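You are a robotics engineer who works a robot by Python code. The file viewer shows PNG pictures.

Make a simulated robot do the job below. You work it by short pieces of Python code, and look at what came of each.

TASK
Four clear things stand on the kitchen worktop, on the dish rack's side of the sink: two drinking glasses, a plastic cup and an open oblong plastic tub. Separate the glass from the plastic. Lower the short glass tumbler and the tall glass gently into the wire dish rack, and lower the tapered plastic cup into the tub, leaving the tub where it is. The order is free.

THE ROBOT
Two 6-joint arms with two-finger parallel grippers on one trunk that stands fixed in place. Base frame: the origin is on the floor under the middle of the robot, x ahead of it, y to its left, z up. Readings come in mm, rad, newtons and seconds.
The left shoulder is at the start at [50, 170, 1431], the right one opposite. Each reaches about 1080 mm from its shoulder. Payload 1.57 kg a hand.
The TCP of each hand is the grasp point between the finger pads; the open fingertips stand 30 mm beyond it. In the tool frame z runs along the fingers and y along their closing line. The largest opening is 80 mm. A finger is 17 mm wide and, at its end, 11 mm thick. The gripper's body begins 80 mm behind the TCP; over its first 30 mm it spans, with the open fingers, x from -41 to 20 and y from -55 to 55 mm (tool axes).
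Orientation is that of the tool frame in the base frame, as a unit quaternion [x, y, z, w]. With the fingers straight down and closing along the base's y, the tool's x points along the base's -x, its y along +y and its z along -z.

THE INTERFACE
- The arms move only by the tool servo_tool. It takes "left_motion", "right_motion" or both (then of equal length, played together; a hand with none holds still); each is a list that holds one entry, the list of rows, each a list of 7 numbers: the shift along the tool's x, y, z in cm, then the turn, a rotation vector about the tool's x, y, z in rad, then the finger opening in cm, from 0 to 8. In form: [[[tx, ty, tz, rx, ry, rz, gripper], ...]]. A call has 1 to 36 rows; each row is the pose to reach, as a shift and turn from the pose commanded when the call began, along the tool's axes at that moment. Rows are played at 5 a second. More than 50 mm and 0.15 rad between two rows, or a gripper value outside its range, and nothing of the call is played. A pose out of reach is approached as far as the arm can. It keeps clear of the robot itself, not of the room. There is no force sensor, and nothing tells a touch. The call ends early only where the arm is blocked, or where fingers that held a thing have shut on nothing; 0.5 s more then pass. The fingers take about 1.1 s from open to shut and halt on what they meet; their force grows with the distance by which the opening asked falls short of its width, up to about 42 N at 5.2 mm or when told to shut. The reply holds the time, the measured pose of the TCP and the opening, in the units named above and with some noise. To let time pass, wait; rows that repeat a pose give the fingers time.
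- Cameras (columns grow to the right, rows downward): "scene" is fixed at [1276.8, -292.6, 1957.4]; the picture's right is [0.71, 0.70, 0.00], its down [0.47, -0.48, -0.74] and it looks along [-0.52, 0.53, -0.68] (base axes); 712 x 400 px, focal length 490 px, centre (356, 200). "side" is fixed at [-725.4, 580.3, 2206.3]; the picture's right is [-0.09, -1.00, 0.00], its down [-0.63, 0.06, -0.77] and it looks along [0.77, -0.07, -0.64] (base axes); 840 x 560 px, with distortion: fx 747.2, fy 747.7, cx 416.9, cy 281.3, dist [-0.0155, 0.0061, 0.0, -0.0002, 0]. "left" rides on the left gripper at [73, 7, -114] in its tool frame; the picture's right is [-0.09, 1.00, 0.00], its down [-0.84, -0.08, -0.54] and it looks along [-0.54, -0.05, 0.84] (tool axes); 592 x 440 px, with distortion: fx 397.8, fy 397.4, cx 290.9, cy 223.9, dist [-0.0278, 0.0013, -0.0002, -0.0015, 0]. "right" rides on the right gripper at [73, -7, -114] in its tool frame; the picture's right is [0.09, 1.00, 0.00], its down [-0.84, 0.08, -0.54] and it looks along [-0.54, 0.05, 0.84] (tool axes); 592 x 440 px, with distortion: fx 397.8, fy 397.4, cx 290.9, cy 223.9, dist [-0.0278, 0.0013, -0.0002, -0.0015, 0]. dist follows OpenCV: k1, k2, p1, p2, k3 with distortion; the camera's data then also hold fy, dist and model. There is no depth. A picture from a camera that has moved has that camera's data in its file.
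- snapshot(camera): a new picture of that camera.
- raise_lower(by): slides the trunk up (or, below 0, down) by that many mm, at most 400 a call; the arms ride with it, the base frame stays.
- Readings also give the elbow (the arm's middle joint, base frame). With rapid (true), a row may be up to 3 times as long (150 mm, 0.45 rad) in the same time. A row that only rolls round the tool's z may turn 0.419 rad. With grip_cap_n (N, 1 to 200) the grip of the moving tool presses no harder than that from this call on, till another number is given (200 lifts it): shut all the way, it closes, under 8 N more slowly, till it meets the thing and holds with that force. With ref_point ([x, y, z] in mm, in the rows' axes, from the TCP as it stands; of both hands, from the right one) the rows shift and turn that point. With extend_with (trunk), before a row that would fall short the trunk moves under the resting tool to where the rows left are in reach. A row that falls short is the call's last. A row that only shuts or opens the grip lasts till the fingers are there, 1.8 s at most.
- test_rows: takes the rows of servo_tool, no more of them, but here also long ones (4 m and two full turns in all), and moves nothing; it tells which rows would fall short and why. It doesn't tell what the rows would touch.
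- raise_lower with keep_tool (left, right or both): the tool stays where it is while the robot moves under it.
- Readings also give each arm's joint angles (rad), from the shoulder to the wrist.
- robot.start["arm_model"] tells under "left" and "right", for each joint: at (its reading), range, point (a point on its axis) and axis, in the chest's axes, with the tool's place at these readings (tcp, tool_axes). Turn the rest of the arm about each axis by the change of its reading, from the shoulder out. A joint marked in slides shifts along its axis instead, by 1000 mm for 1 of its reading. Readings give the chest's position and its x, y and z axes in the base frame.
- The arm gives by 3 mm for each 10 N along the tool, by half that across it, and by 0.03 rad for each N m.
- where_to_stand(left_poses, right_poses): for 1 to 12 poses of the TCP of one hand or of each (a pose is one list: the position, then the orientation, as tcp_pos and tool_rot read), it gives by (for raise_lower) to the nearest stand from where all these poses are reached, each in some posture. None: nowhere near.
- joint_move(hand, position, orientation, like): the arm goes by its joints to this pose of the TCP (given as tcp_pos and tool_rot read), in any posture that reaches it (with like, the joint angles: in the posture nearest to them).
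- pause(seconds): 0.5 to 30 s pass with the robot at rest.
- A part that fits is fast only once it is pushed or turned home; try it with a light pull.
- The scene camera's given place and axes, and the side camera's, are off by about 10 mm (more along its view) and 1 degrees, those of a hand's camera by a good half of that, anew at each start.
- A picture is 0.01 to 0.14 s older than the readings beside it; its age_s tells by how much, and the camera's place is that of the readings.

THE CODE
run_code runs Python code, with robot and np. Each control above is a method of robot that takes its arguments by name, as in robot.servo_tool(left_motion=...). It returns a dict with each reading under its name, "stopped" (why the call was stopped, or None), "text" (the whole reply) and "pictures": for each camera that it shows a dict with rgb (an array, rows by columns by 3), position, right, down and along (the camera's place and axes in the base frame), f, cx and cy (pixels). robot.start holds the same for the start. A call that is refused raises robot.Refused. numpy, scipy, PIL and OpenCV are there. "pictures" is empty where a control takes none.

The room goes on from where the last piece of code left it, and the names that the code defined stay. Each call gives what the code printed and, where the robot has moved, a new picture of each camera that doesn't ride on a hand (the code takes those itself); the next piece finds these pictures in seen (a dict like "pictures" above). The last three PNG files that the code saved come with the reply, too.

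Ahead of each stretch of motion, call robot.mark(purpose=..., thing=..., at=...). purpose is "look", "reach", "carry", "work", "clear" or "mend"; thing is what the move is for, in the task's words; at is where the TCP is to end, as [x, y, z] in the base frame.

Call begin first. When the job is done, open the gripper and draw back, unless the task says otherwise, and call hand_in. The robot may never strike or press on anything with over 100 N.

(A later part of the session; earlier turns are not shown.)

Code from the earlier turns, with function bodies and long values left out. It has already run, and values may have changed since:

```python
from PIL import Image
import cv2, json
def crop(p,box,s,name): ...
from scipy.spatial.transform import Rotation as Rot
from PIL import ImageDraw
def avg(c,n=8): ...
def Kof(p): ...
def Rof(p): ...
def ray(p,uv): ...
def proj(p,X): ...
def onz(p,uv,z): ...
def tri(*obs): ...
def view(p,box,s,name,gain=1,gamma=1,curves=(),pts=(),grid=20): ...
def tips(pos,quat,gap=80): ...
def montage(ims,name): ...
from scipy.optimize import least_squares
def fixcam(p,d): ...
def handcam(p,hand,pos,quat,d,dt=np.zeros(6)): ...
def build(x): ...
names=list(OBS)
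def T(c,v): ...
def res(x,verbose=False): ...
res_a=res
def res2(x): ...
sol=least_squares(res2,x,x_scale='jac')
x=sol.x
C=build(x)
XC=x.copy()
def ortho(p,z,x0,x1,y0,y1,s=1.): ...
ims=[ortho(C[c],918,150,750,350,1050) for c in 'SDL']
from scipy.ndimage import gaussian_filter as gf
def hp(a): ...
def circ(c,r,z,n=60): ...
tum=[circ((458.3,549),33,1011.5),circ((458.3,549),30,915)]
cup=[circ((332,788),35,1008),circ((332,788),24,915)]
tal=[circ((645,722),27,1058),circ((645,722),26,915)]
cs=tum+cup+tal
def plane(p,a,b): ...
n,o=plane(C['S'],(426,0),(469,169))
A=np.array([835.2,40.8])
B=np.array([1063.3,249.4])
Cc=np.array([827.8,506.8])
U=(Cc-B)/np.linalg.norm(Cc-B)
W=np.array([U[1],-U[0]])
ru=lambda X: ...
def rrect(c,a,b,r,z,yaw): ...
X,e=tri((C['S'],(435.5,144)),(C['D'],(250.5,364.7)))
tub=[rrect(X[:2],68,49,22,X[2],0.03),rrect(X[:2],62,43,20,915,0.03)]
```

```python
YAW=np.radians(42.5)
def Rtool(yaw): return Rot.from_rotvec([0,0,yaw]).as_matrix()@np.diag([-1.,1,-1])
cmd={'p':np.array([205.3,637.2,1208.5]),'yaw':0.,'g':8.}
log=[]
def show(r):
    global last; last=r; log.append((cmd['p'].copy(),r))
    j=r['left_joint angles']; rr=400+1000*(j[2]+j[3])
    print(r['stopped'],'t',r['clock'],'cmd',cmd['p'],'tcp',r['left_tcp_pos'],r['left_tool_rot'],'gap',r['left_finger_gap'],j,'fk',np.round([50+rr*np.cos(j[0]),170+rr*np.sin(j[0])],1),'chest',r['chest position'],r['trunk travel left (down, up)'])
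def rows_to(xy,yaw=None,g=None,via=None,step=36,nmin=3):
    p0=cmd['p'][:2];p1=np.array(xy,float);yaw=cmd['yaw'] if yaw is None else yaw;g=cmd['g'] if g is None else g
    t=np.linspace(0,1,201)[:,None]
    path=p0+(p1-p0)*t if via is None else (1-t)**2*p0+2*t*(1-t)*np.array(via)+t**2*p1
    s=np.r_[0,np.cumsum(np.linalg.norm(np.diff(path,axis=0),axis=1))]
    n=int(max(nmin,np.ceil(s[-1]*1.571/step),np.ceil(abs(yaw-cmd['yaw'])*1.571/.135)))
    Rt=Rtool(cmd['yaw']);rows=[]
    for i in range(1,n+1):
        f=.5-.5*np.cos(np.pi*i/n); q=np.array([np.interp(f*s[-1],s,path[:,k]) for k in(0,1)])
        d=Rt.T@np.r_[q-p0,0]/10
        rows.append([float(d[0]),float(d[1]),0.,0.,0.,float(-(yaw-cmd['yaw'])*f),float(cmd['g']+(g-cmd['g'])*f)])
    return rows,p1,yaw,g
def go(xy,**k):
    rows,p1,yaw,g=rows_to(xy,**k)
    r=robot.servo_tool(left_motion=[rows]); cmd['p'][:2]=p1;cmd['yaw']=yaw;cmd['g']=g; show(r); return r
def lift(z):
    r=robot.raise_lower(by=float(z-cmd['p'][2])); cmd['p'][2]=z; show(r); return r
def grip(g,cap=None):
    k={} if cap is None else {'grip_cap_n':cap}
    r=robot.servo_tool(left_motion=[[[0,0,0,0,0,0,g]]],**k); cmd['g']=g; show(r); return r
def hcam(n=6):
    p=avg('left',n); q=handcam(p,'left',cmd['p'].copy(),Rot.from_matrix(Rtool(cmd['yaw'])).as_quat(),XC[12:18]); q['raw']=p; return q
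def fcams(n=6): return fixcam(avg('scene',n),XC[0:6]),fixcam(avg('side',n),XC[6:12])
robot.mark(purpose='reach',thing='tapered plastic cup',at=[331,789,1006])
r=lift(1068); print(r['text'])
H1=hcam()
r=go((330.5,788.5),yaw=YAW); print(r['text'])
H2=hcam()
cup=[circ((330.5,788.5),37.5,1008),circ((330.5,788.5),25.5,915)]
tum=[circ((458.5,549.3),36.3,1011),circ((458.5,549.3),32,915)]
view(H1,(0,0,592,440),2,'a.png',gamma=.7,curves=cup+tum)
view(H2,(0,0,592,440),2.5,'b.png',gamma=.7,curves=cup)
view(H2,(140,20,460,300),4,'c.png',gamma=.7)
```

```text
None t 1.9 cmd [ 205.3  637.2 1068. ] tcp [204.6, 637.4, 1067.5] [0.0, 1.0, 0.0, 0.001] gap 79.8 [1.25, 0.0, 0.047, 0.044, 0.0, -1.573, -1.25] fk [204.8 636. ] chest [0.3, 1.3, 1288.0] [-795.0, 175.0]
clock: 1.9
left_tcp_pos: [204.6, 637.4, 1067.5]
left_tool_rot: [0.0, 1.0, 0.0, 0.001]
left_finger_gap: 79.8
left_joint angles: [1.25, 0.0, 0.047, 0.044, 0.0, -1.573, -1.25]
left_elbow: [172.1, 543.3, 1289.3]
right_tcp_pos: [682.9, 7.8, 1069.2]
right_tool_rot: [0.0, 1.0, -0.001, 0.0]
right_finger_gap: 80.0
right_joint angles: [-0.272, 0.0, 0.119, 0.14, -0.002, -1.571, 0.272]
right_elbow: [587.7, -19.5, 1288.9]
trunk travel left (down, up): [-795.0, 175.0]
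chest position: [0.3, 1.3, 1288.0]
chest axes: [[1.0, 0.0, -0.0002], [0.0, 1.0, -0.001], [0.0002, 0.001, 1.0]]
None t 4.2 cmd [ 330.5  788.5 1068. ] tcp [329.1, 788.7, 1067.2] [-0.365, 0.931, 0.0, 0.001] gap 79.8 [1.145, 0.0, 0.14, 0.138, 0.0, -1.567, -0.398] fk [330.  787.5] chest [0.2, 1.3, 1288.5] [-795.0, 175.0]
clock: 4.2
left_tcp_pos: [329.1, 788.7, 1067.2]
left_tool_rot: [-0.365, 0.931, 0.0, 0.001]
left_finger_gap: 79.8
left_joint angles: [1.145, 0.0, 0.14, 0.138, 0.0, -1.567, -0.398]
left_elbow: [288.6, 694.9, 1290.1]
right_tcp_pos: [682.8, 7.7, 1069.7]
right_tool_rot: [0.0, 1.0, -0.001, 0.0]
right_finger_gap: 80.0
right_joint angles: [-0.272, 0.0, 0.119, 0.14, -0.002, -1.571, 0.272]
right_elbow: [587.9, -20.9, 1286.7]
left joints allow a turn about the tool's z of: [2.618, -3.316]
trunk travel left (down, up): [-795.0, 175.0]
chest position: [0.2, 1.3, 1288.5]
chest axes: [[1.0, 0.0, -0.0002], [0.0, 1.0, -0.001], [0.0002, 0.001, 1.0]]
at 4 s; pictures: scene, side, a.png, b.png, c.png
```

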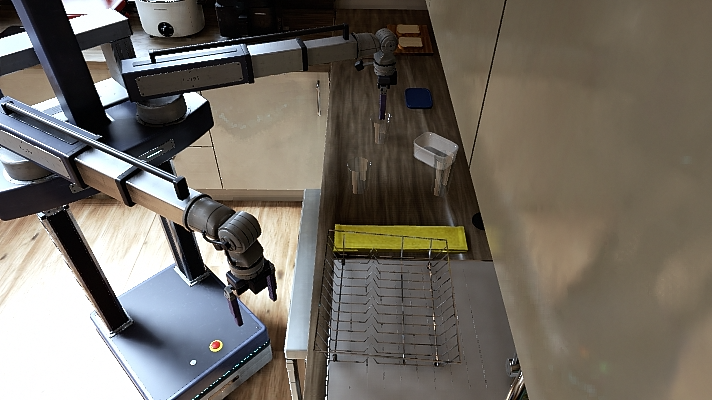

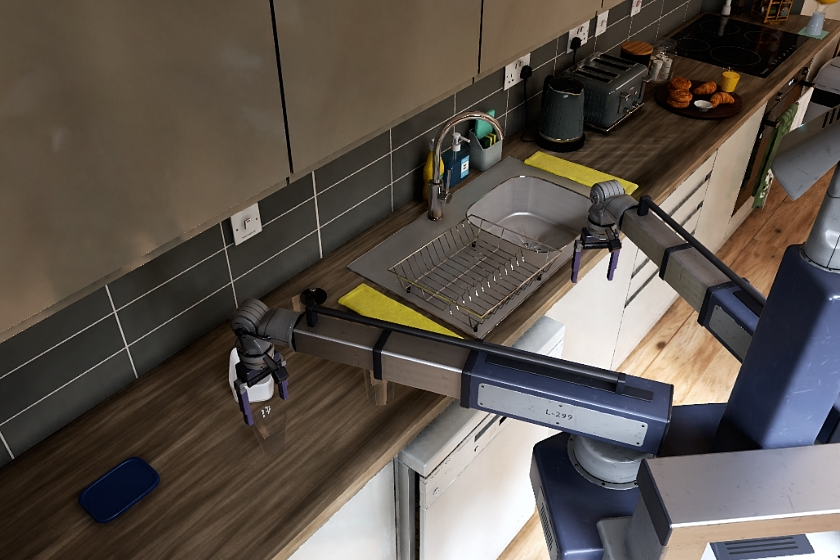

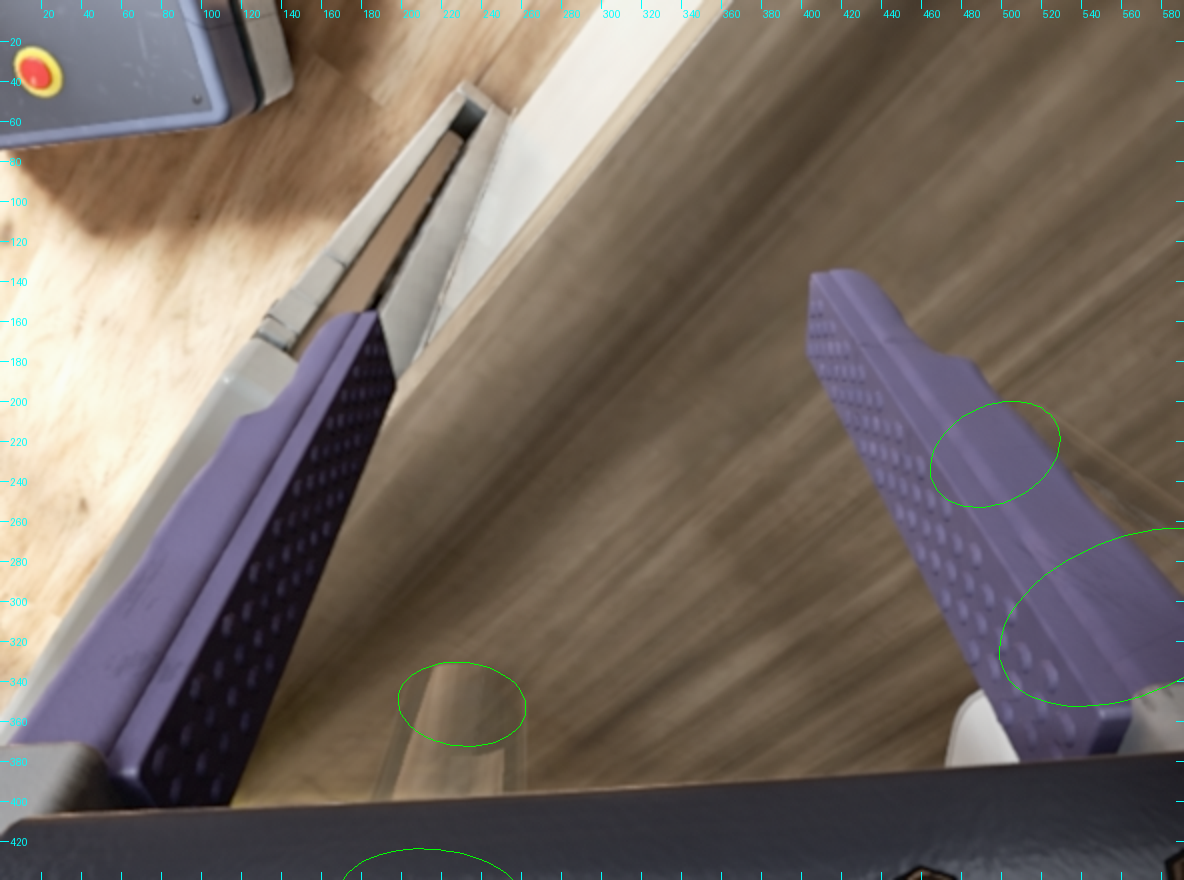

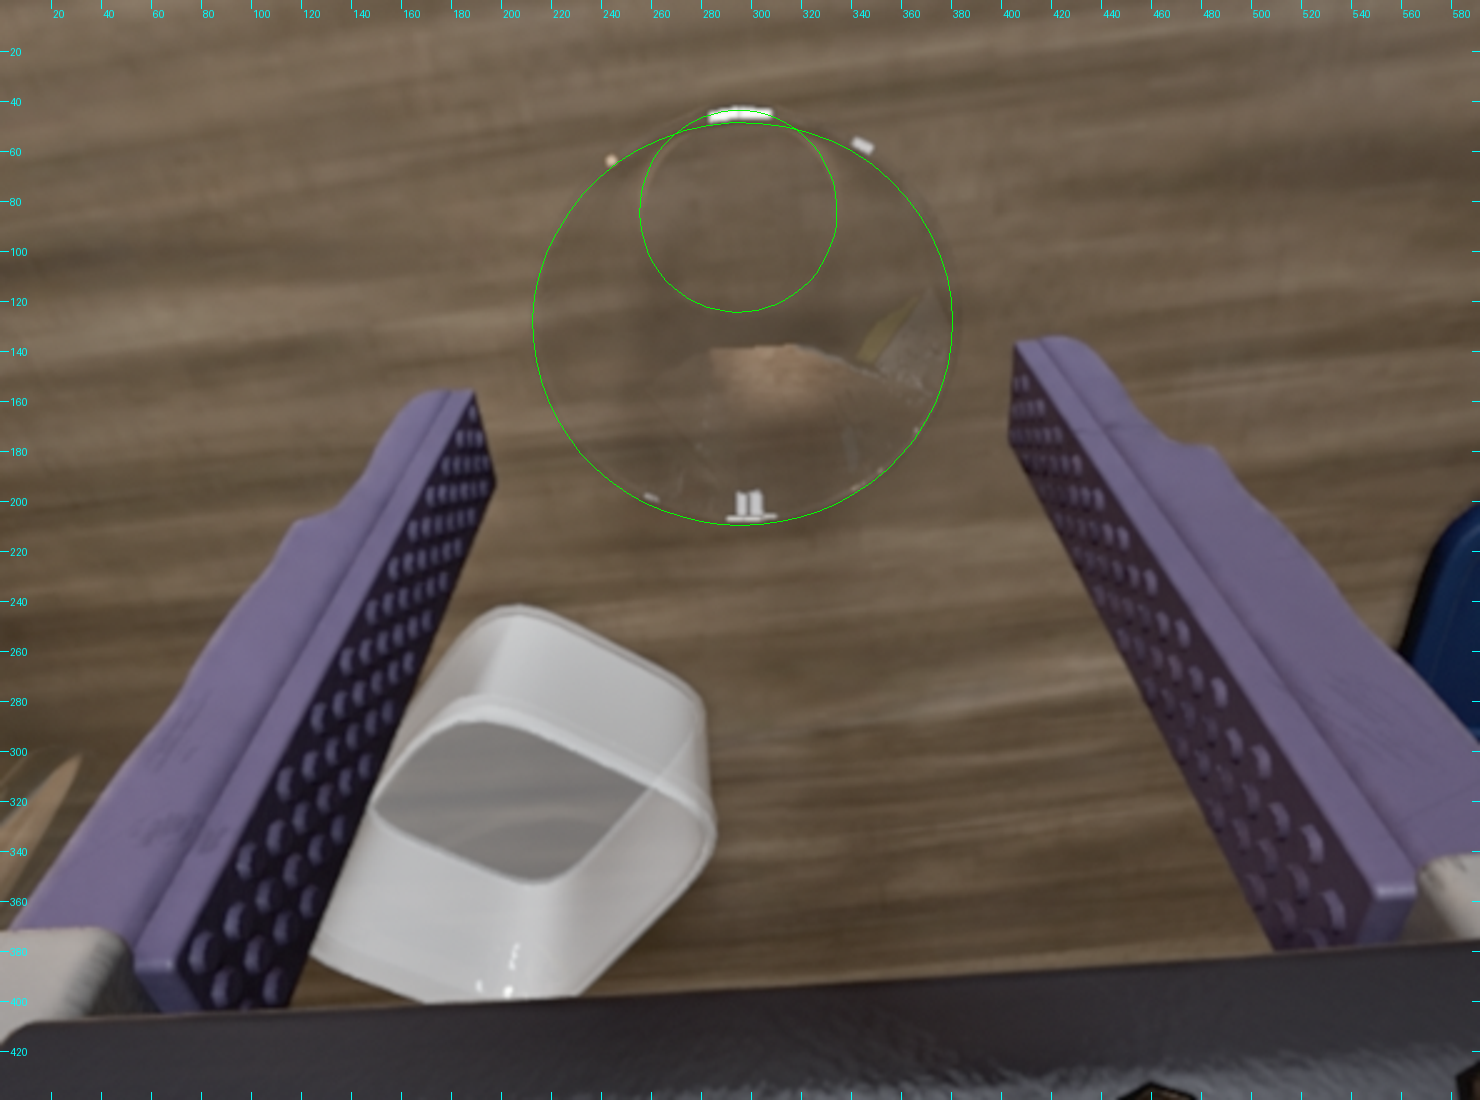

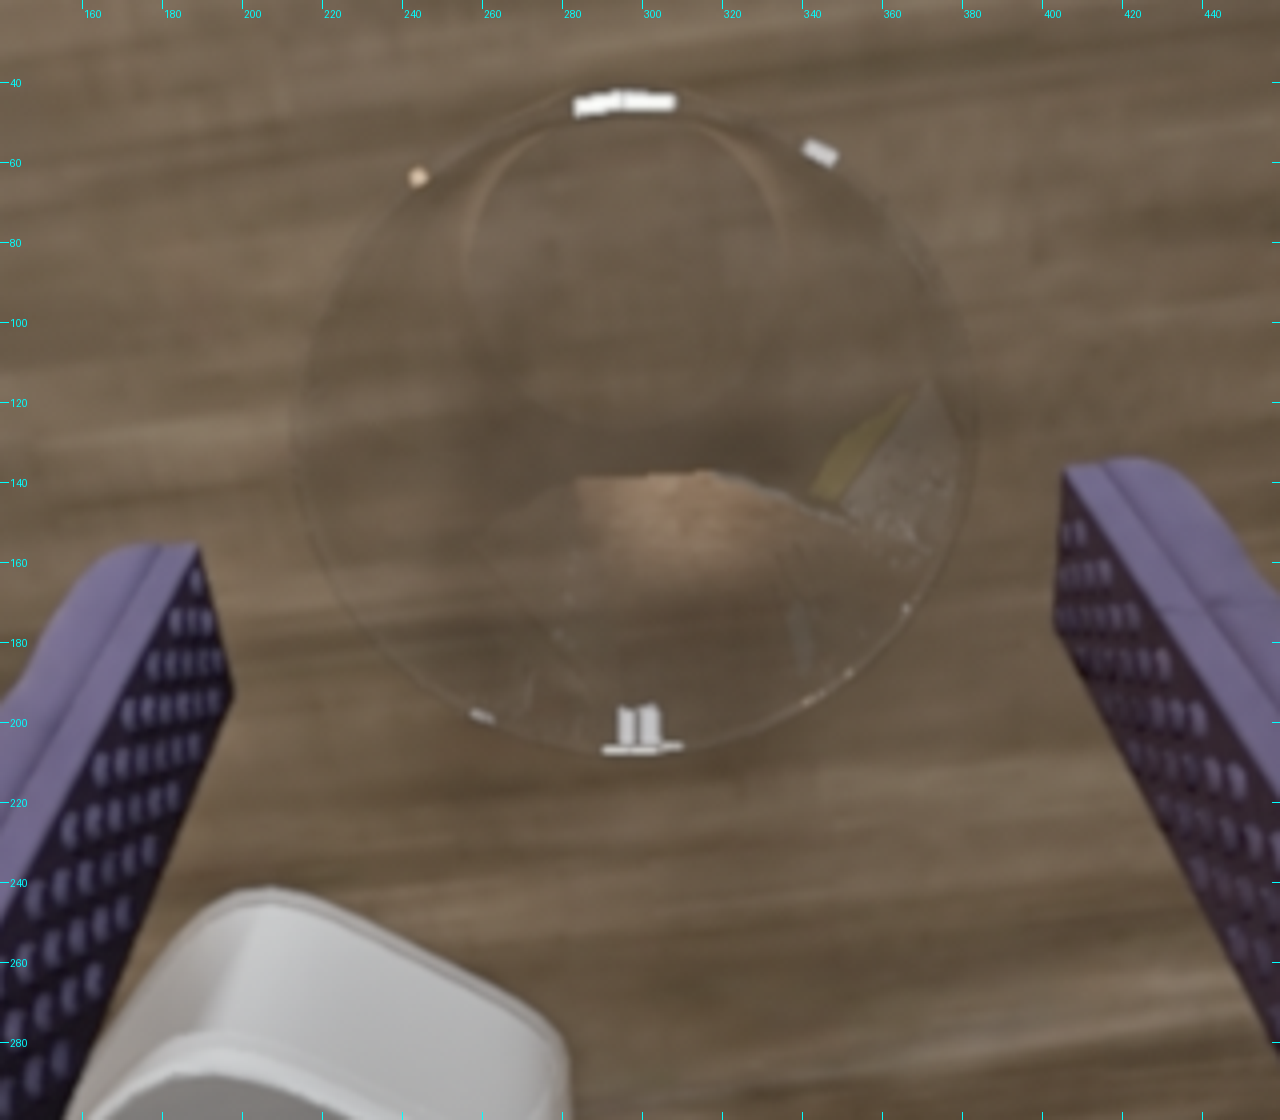

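```python
H2=hcam(24)
def orthoT(p,z,half=55,s=.1,name='a.png',rs=(),c=(0,0),k=6):
    # picture axes: right = tool y, down = -tool x
    a=np.arange(-half,half,s);gy,gx=np.meshgrid(a,-a)
    X=p['tcp']+gx.reshape(-1,1)*p['Rt'][:,0]+gy.reshape(-1,1)*p['Rt'][:,1];X[:,2]=z
    cc=(X-p['position'])@Rof(p).T;xx=cc[:,0]/cc[:,2];yy=cc[:,1]/cc[:,2];r2=xx*xx+yy*yy;k1,k2,p1,p2,_=p['dist']
    u=(xx*(1+k1*r2+k2*r2*r2)+2*p1*xx*yy+p2*(r2+2*xx*xx))*p['f']+p['cx'];v=(yy*(1+k1*r2+k2*r2*r2)+p1*(r2+2*yy*yy)+2*p2*xx*yy)*p['fy']+p['cy']
    im=cv2.remap(p['rgbf'].astype(np.float32),u.reshape(gx.shape).astype(np.float32),v.reshape(gx.shape).astype(np.float32),cv2.INTER_CUBIC)
    g=np.log(np.clip(im.mean(-1),0,255)+5);h=np.clip(128+k*128*(g-gf(g,2/s)),0,255).astype(np.uint8)
    I=Image.fromarray(h).convert('RGB');d=ImageDraw.Draw(I)
    for t in range(-half//5*5,half,5):
        q=(t+half)/s;m=half/s
        d.line([(q,m-6),(q,m+6)],fill='cyan');d.text((q-6,m+8),str(t),fill='cyan');d.line([(m-6,q),(m+6,q)],fill='cyan');d.text((m+8,q-5),str(-t),fill='cyan')
    I.save(name)
orthoT(H2,1008)
S2,D2=fcams()
cup=[circ((329,787.7),38.2,1009),circ((329,787.7),25.5,915)]
tp=tips(cmd['p'],Rot.from_matrix(Rtool(YAW)).as_quat())
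montage([view(S2,(355,85,410,150),11,'/tmp/t.jpg',gamma=.7,grid=10,curves=cup+tp),view(D2,(230,380,305,465),9,'/tmp/t.jpg',gamma=.7,grid=10,curves=cup+tp)],'b.png')
for uv in [(188.5,156.3),(197.5,193.5),(405,137),(403,177)]:
    print(H2['Rt'].T@(onz(H2,uv,1068-29.6)-H2['tcp']))
view(D2,(375,200,575,350),7,'c.png',gamma=.7,grid=10)
```

```text
[  8.271 -40.747  29.6  ]
[ -7.822 -40.919  29.6  ]
[ 8.153 40.57  29.6  ]
[-8.324 40.714 29.6  ]
at 4 s; pictures: a.png, b.png, c.png
```

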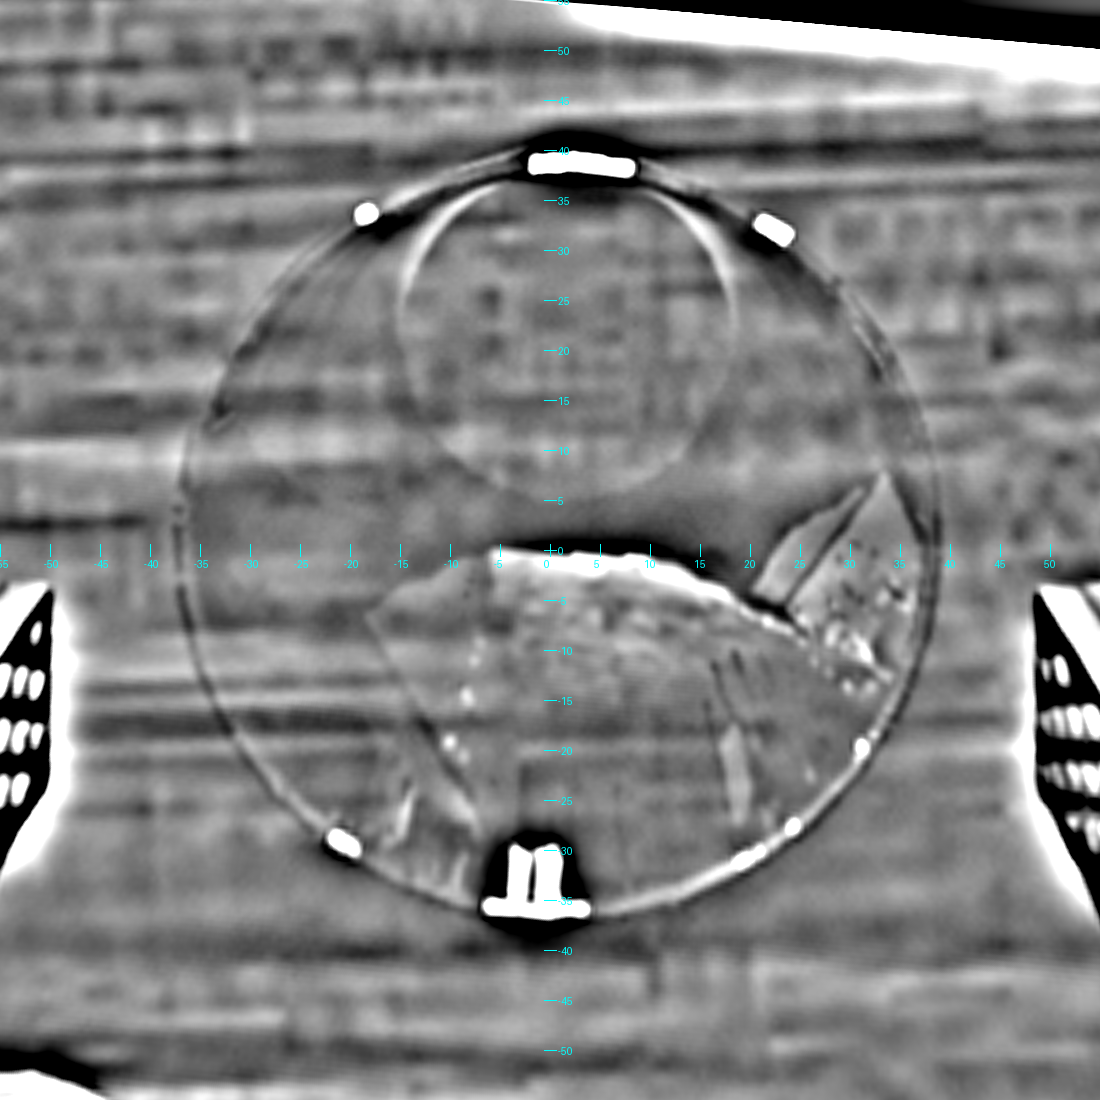

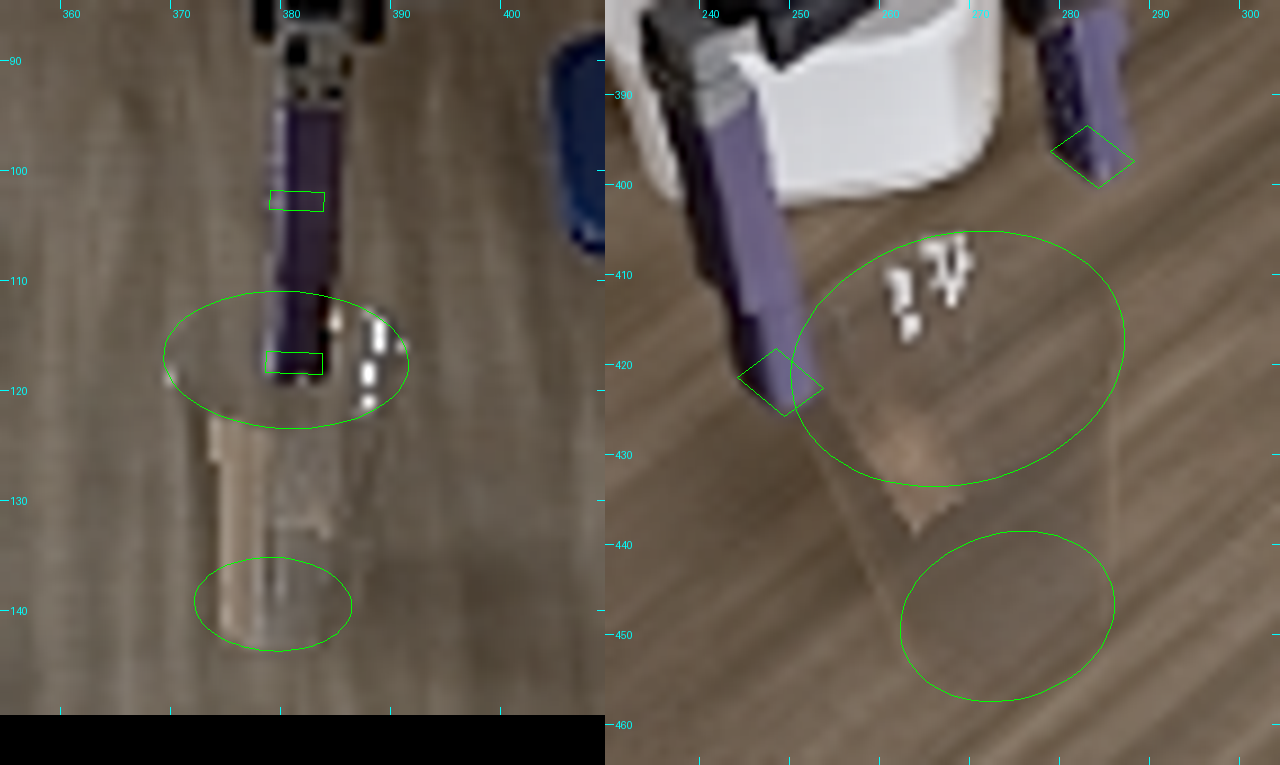

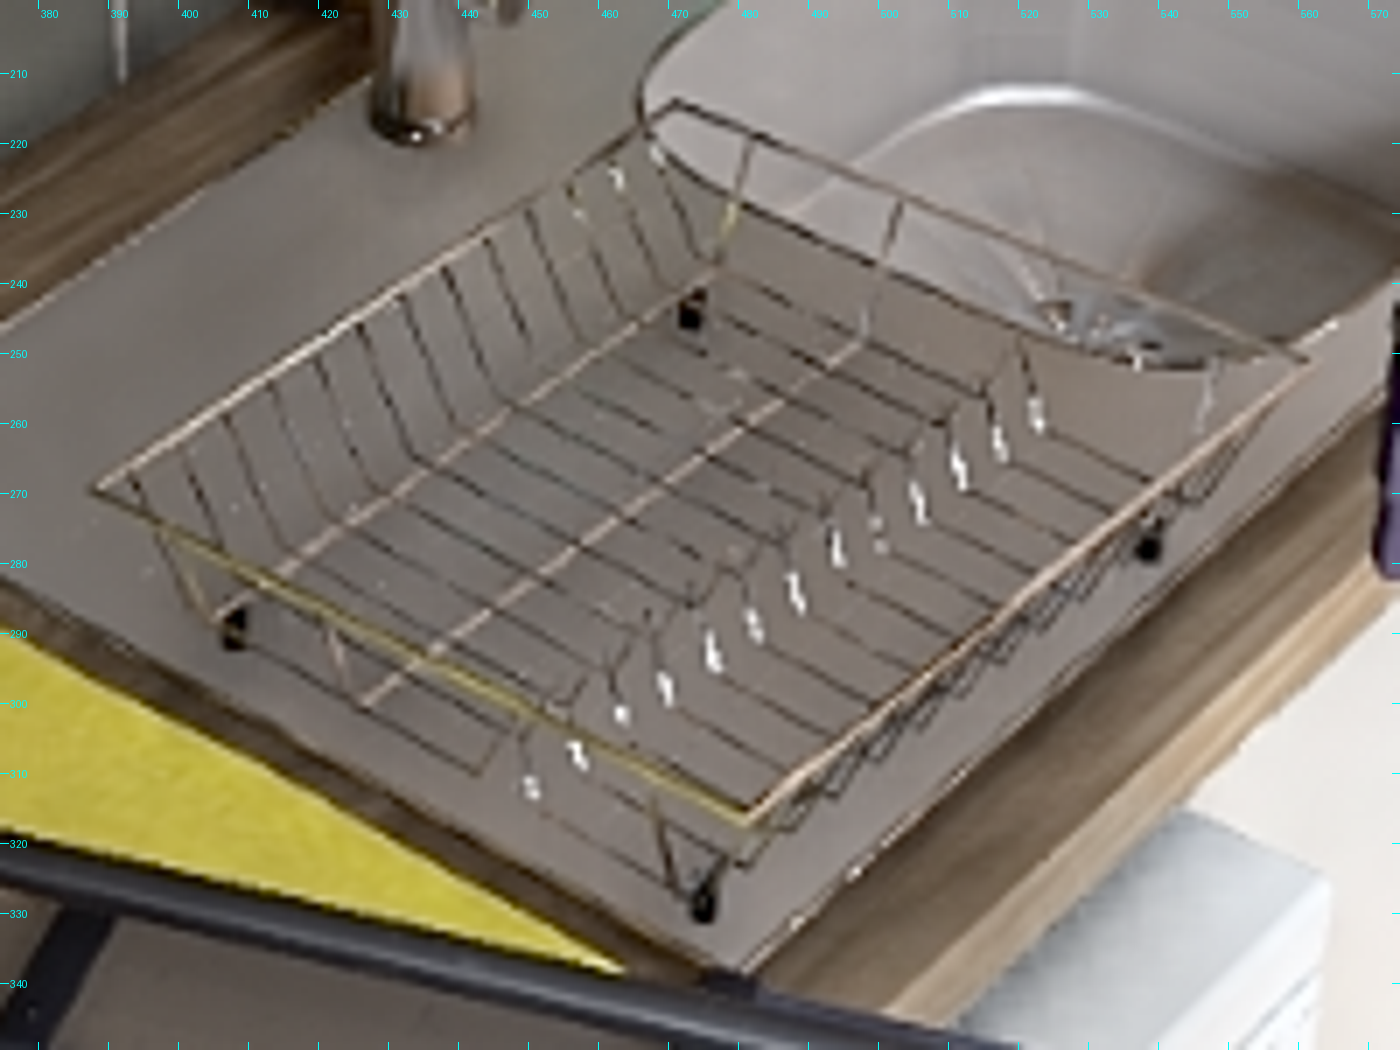

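```python
Rt=Rtool(YAW)
tgt=cmd['p']+Rt@np.array([1.6,0.9,0])
go(tgt[:2],nmin=1)
H3=hcam(16); orthoT(H3,1009.5)
```

```text
None t 4.7 cmd [ 328.712  788.083 1068.   ] tcp [327.6, 787.0, 1069.3] [-0.364, 0.931, 0.0, 0.0] gap 79.8 [1.147, 0.0, 0.14, 0.136, 0.0, -1.571, -0.403] fk [328.  786.2] chest [0.2, 1.4, 1288.5] [-795.0, 175.0]
at 5 s; pictures: scene, side, a.png
```

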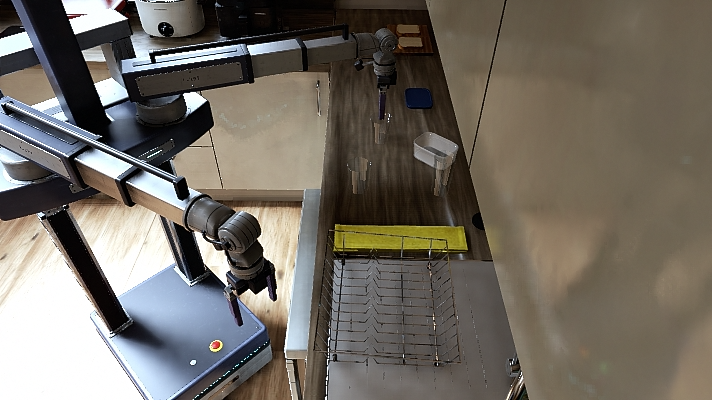

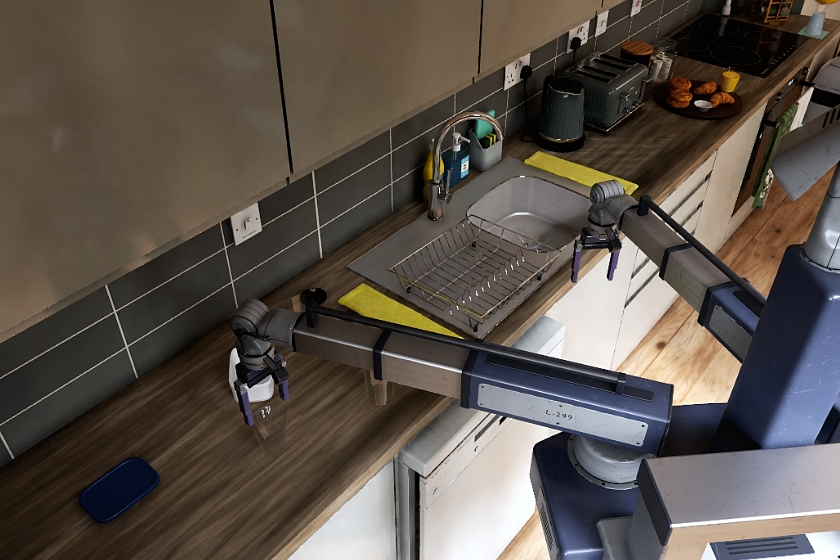

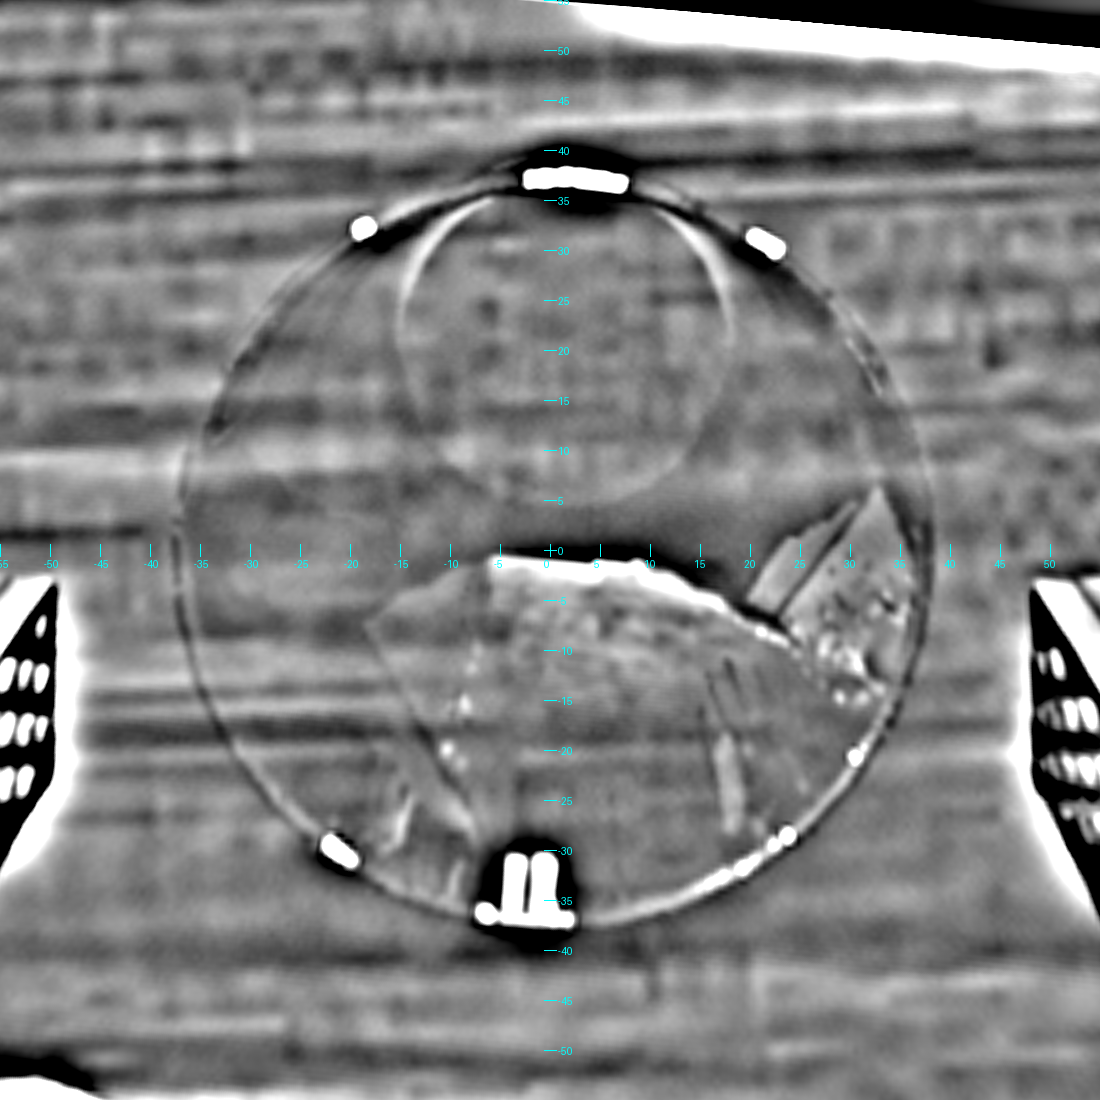

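```python
lift(1007)
H4=hcam(12); orthoT(H4,1009.5)
cup=[circ(cmd['p'],38.2,1009.5),circ(cmd['p'],25.5,915)]
view(H4,(0,0,592,440),2,'b.png',gamma=.7,curves=cup+tub)
```

```text
None t 6.0 cmd [ 328.712  788.083 1007.   ] tcp [327.8, 787.7, 1007.7] [-0.364, 0.931, 0.0, 0.0] gap 79.8 [1.148, 0.0, 0.14, 0.138, 0.0, -1.571, -0.405] fk [328.2 788.3] chest [-1.0, 1.6, 1228.0] [-734.0, 236.0]
at 6 s; pictures: scene, side, a.png, b.png
```

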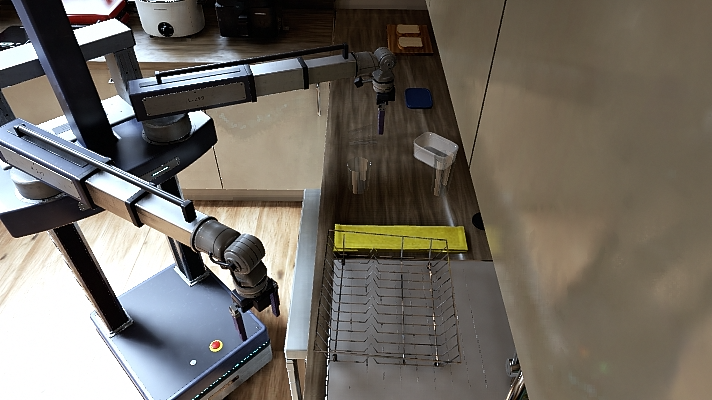

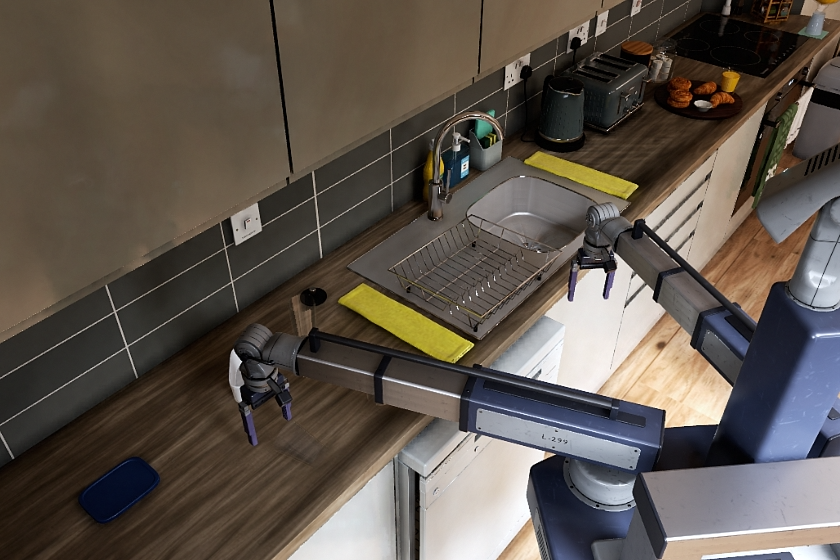

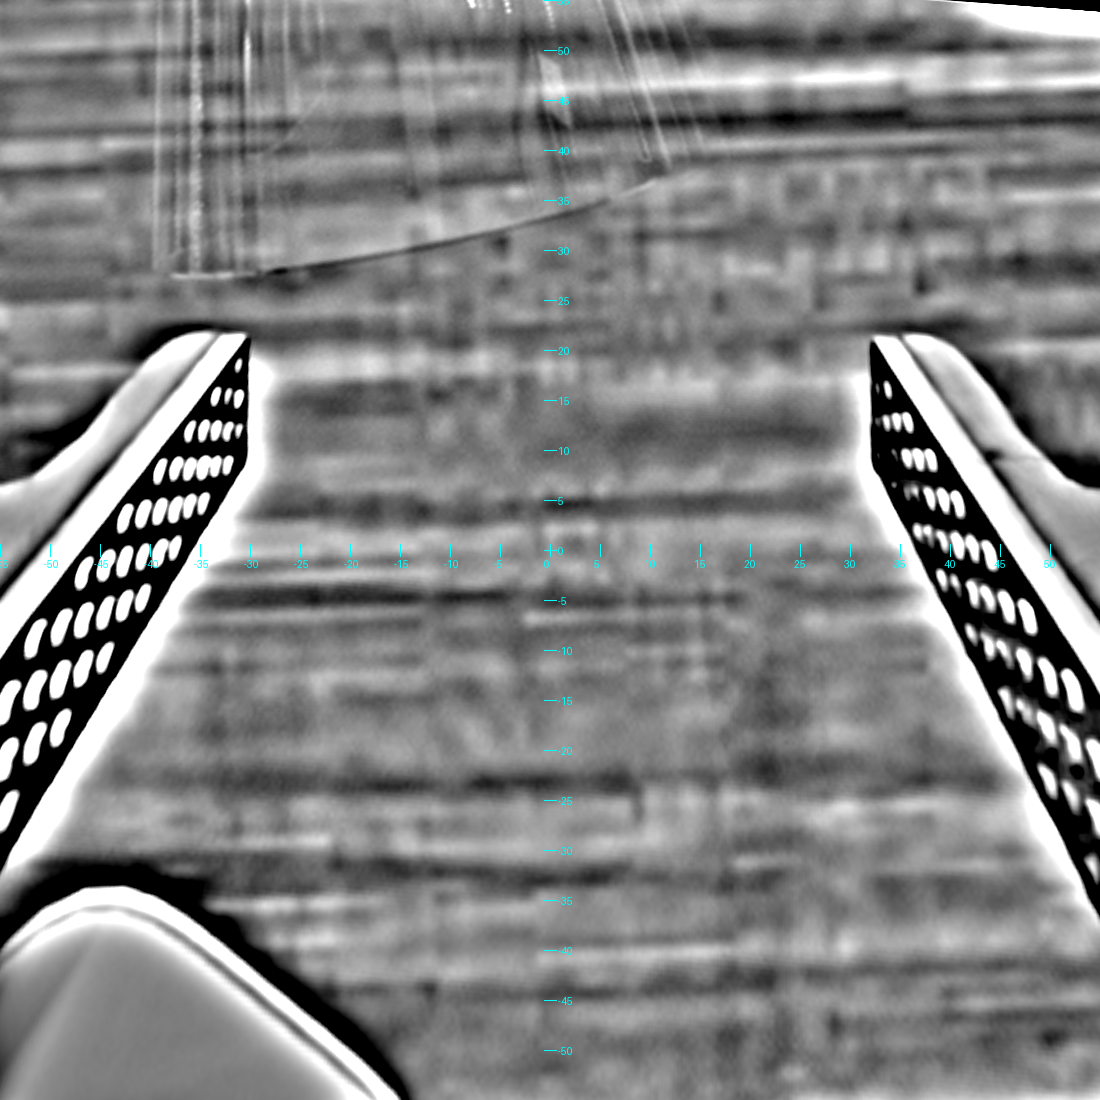

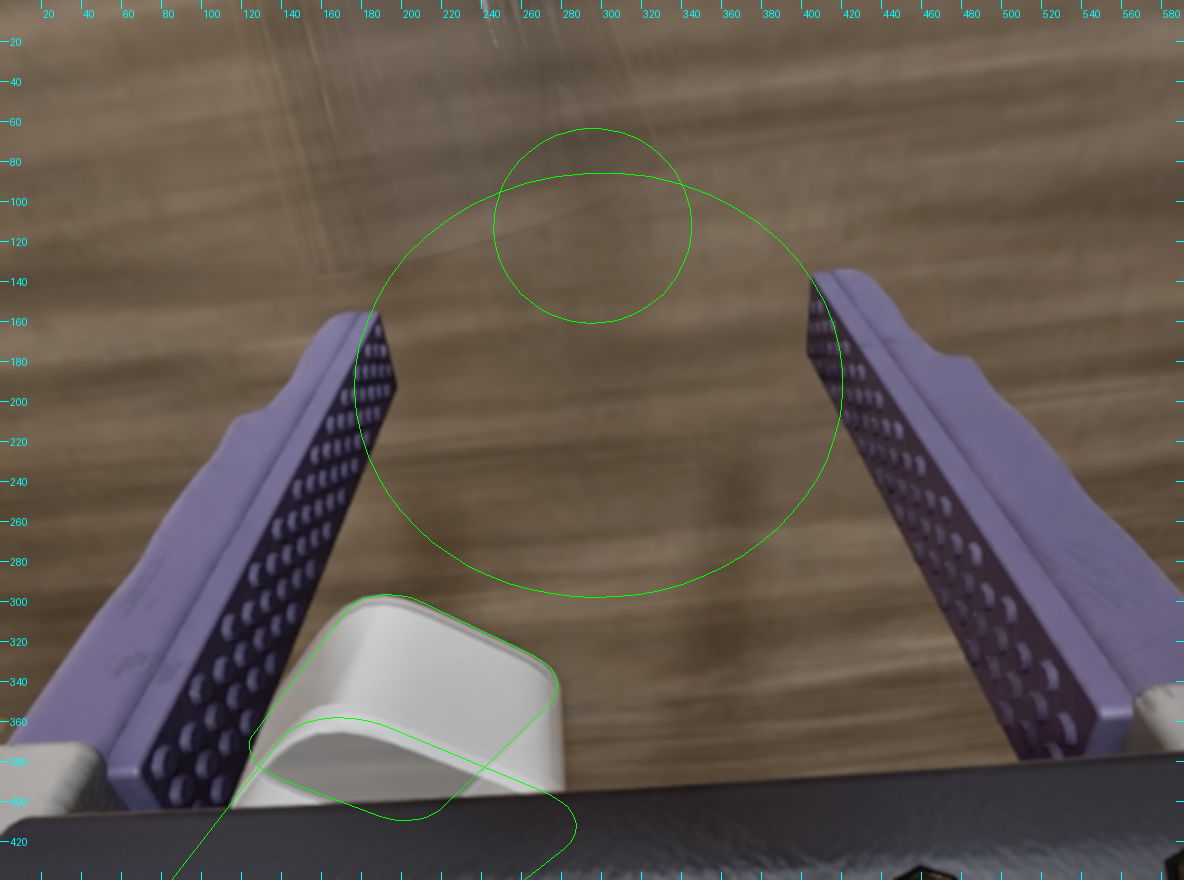

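```python
S3,D3=fcams(10); H5=hcam(10)
view(S3,(320,90,420,190),10,'a.png',gamma=.7,gain=1.5,grid=10)
view(D3,(230,380,380,520),7,'b.png',gamma=.7,gain=1.5,grid=10)
view(H5,(60,0,420,200),4,'c.png',gamma=.8,gain=1.5)
```

```text
at 6 s; pictures: a.png, b.png, c.png
```

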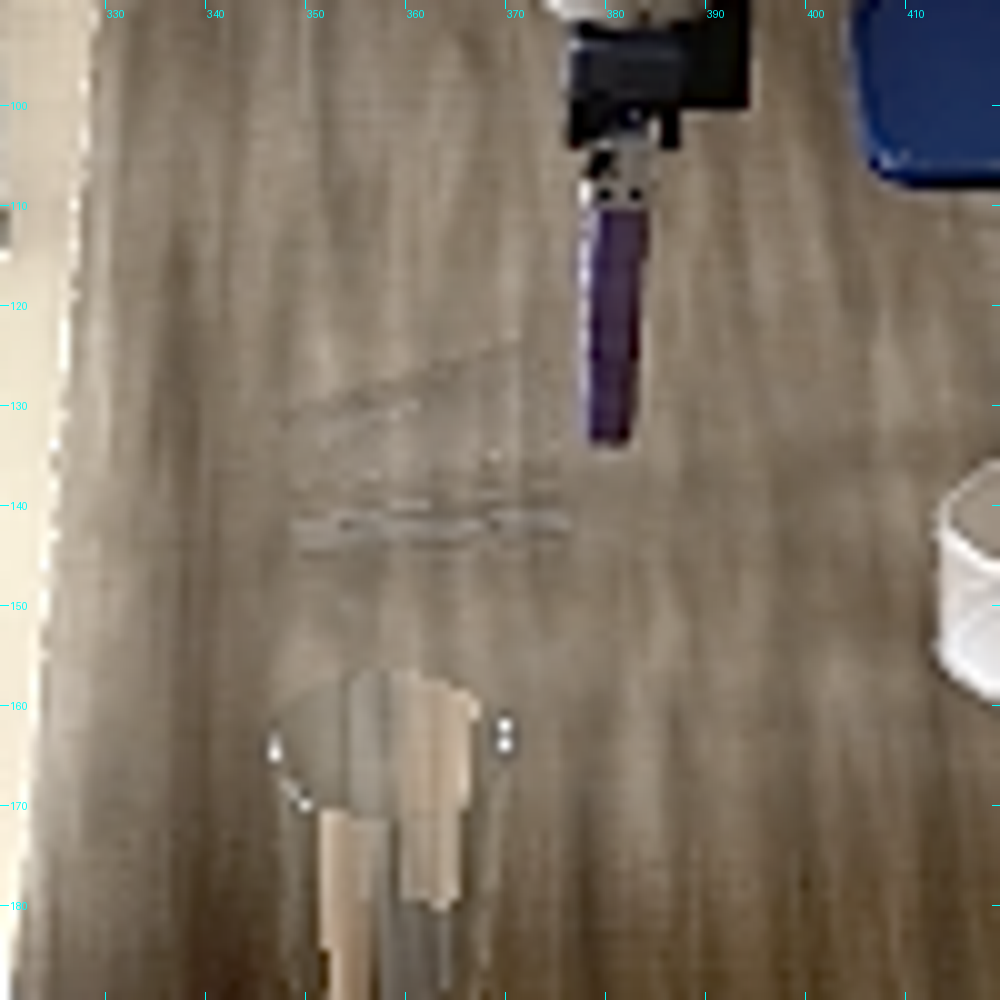

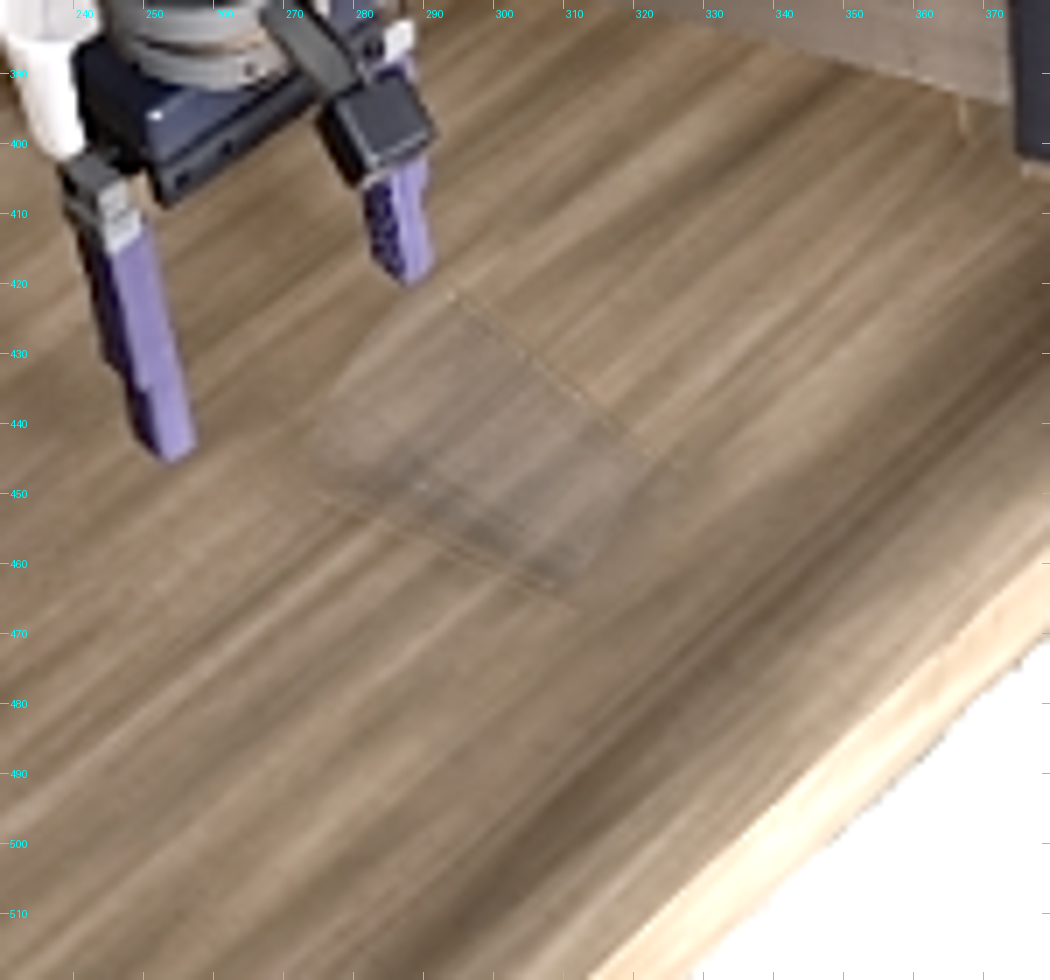

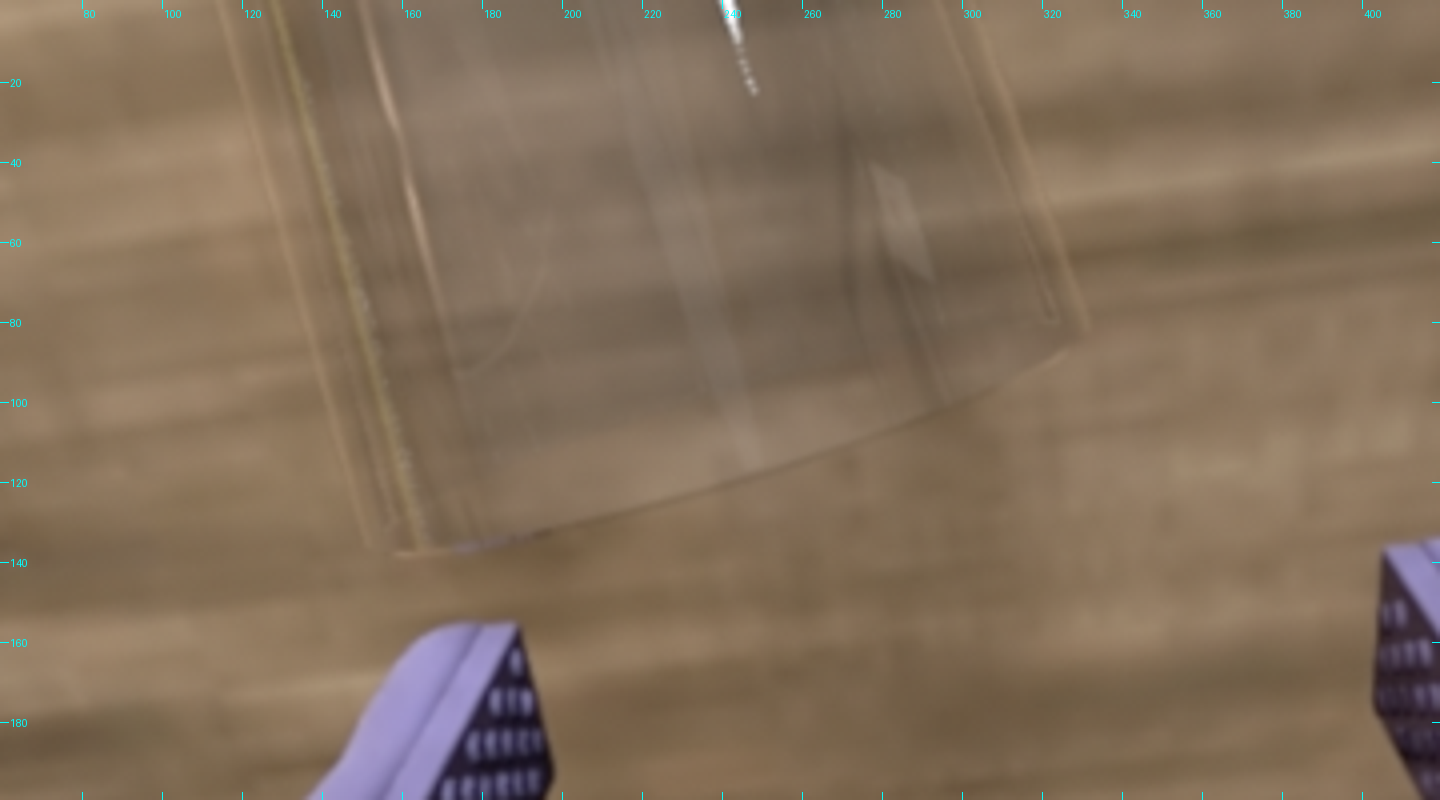

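```python
def cone(b,a,H=94,r0=25.5,r1=38.2):
    a=a/np.linalg.norm(a);e1=np.cross(a,[0.3,0.1,1]);e1/=np.linalg.norm(e1);e2=np.cross(a,e1);t=np.linspace(0,2*np.pi,121)[:,None]
    return [b+r0*(np.cos(t)*e1+np.sin(t)*e2),b+a*H+r1*(np.cos(t)*e1+np.sin(t)*e2)]
def lying(q):
    x,y,psi,H,r0,r1=q;tau=np.arctan2(r1-r0,H);a=np.array([np.cos(psi)*np.cos(tau),np.sin(psi)*np.cos(tau),np.sin(tau)])
    return np.array([x,y,915.3+r0*np.cos(tau)]),a,H,r0,r1
def silres(p,cs,pts):
    hull=cv2.convexHull(proj(p,np.vstack(cs)).astype(np.float32))
    return [cv2.pointPolygonTest(hull,(float(u),float(v)),True) for u,v in pts]
obs=[(H5,[(114,1),(132,66),(151,135),(294.5,1),(313,40),(332,81),(200,130.7),(250,117),(300,98.5)],1.5),
(D3,[(295,421.5),(312,436),(322,444.5),(277,451),(293,458.3),(311,466.3)],.8),(S3,[(349,130.5),(371,123.5),(352,144.5),(374,143.5)],1.)]
def f(q):
    cs=cone(*lying(q));r=[]
    for p,pts,s in obs:r+=list(np.array(silres(p,cs,pts))/s)
    return r+[(q[3]-94)/1,(q[4]-25.5)/.7,(q[5]-38.2)/.7]
s_=least_squares(f,[262,676,np.radians(54),94,25.5,38.2],diff_step=1e-3);print(s_.x,np.degrees(s_.x[2]),np.round(s_.fun,1))
cs=cone(*lying(s_.x));QC=s_.x.copy()
montage([view(S3,(330,110,400,170),9,'/tmp/t.jpg',gamma=.7,gain=1.5,grid=10,curves=cs),view(D3,(255,405,345,485),7,'/tmp/t.jpg',gamma=.7,gain=1.5,grid=10,curves=cs)],'a.png')
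view(H5,(60,0,420,200),3,'c.png',gamma=.8,gain=1.5,curves=cs)
montage([view(S3,(290,30,420,150),6,'/tmp/t.jpg',gamma=.55,gain=1.5,grid=10),view(S3,(180,205,300,350),5,'/tmp/t.jpg',gamma=.55,grid=10)],'b.png')
```

```text
[274.686 685.456   0.929  93.878  24.485  37.943] 53.254340197701985 [-0.8 -0.4 -0.   1.9  0.1 -1.6  0.6 -0.1 -0.   1.8  1.8  1.7  0.5  0.1 -0.1 -0.8 -0.2  1.4  1.4 -0.1 -1.5 -0.4]
at 6 s; pictures: a.png, c.png, b.png
```

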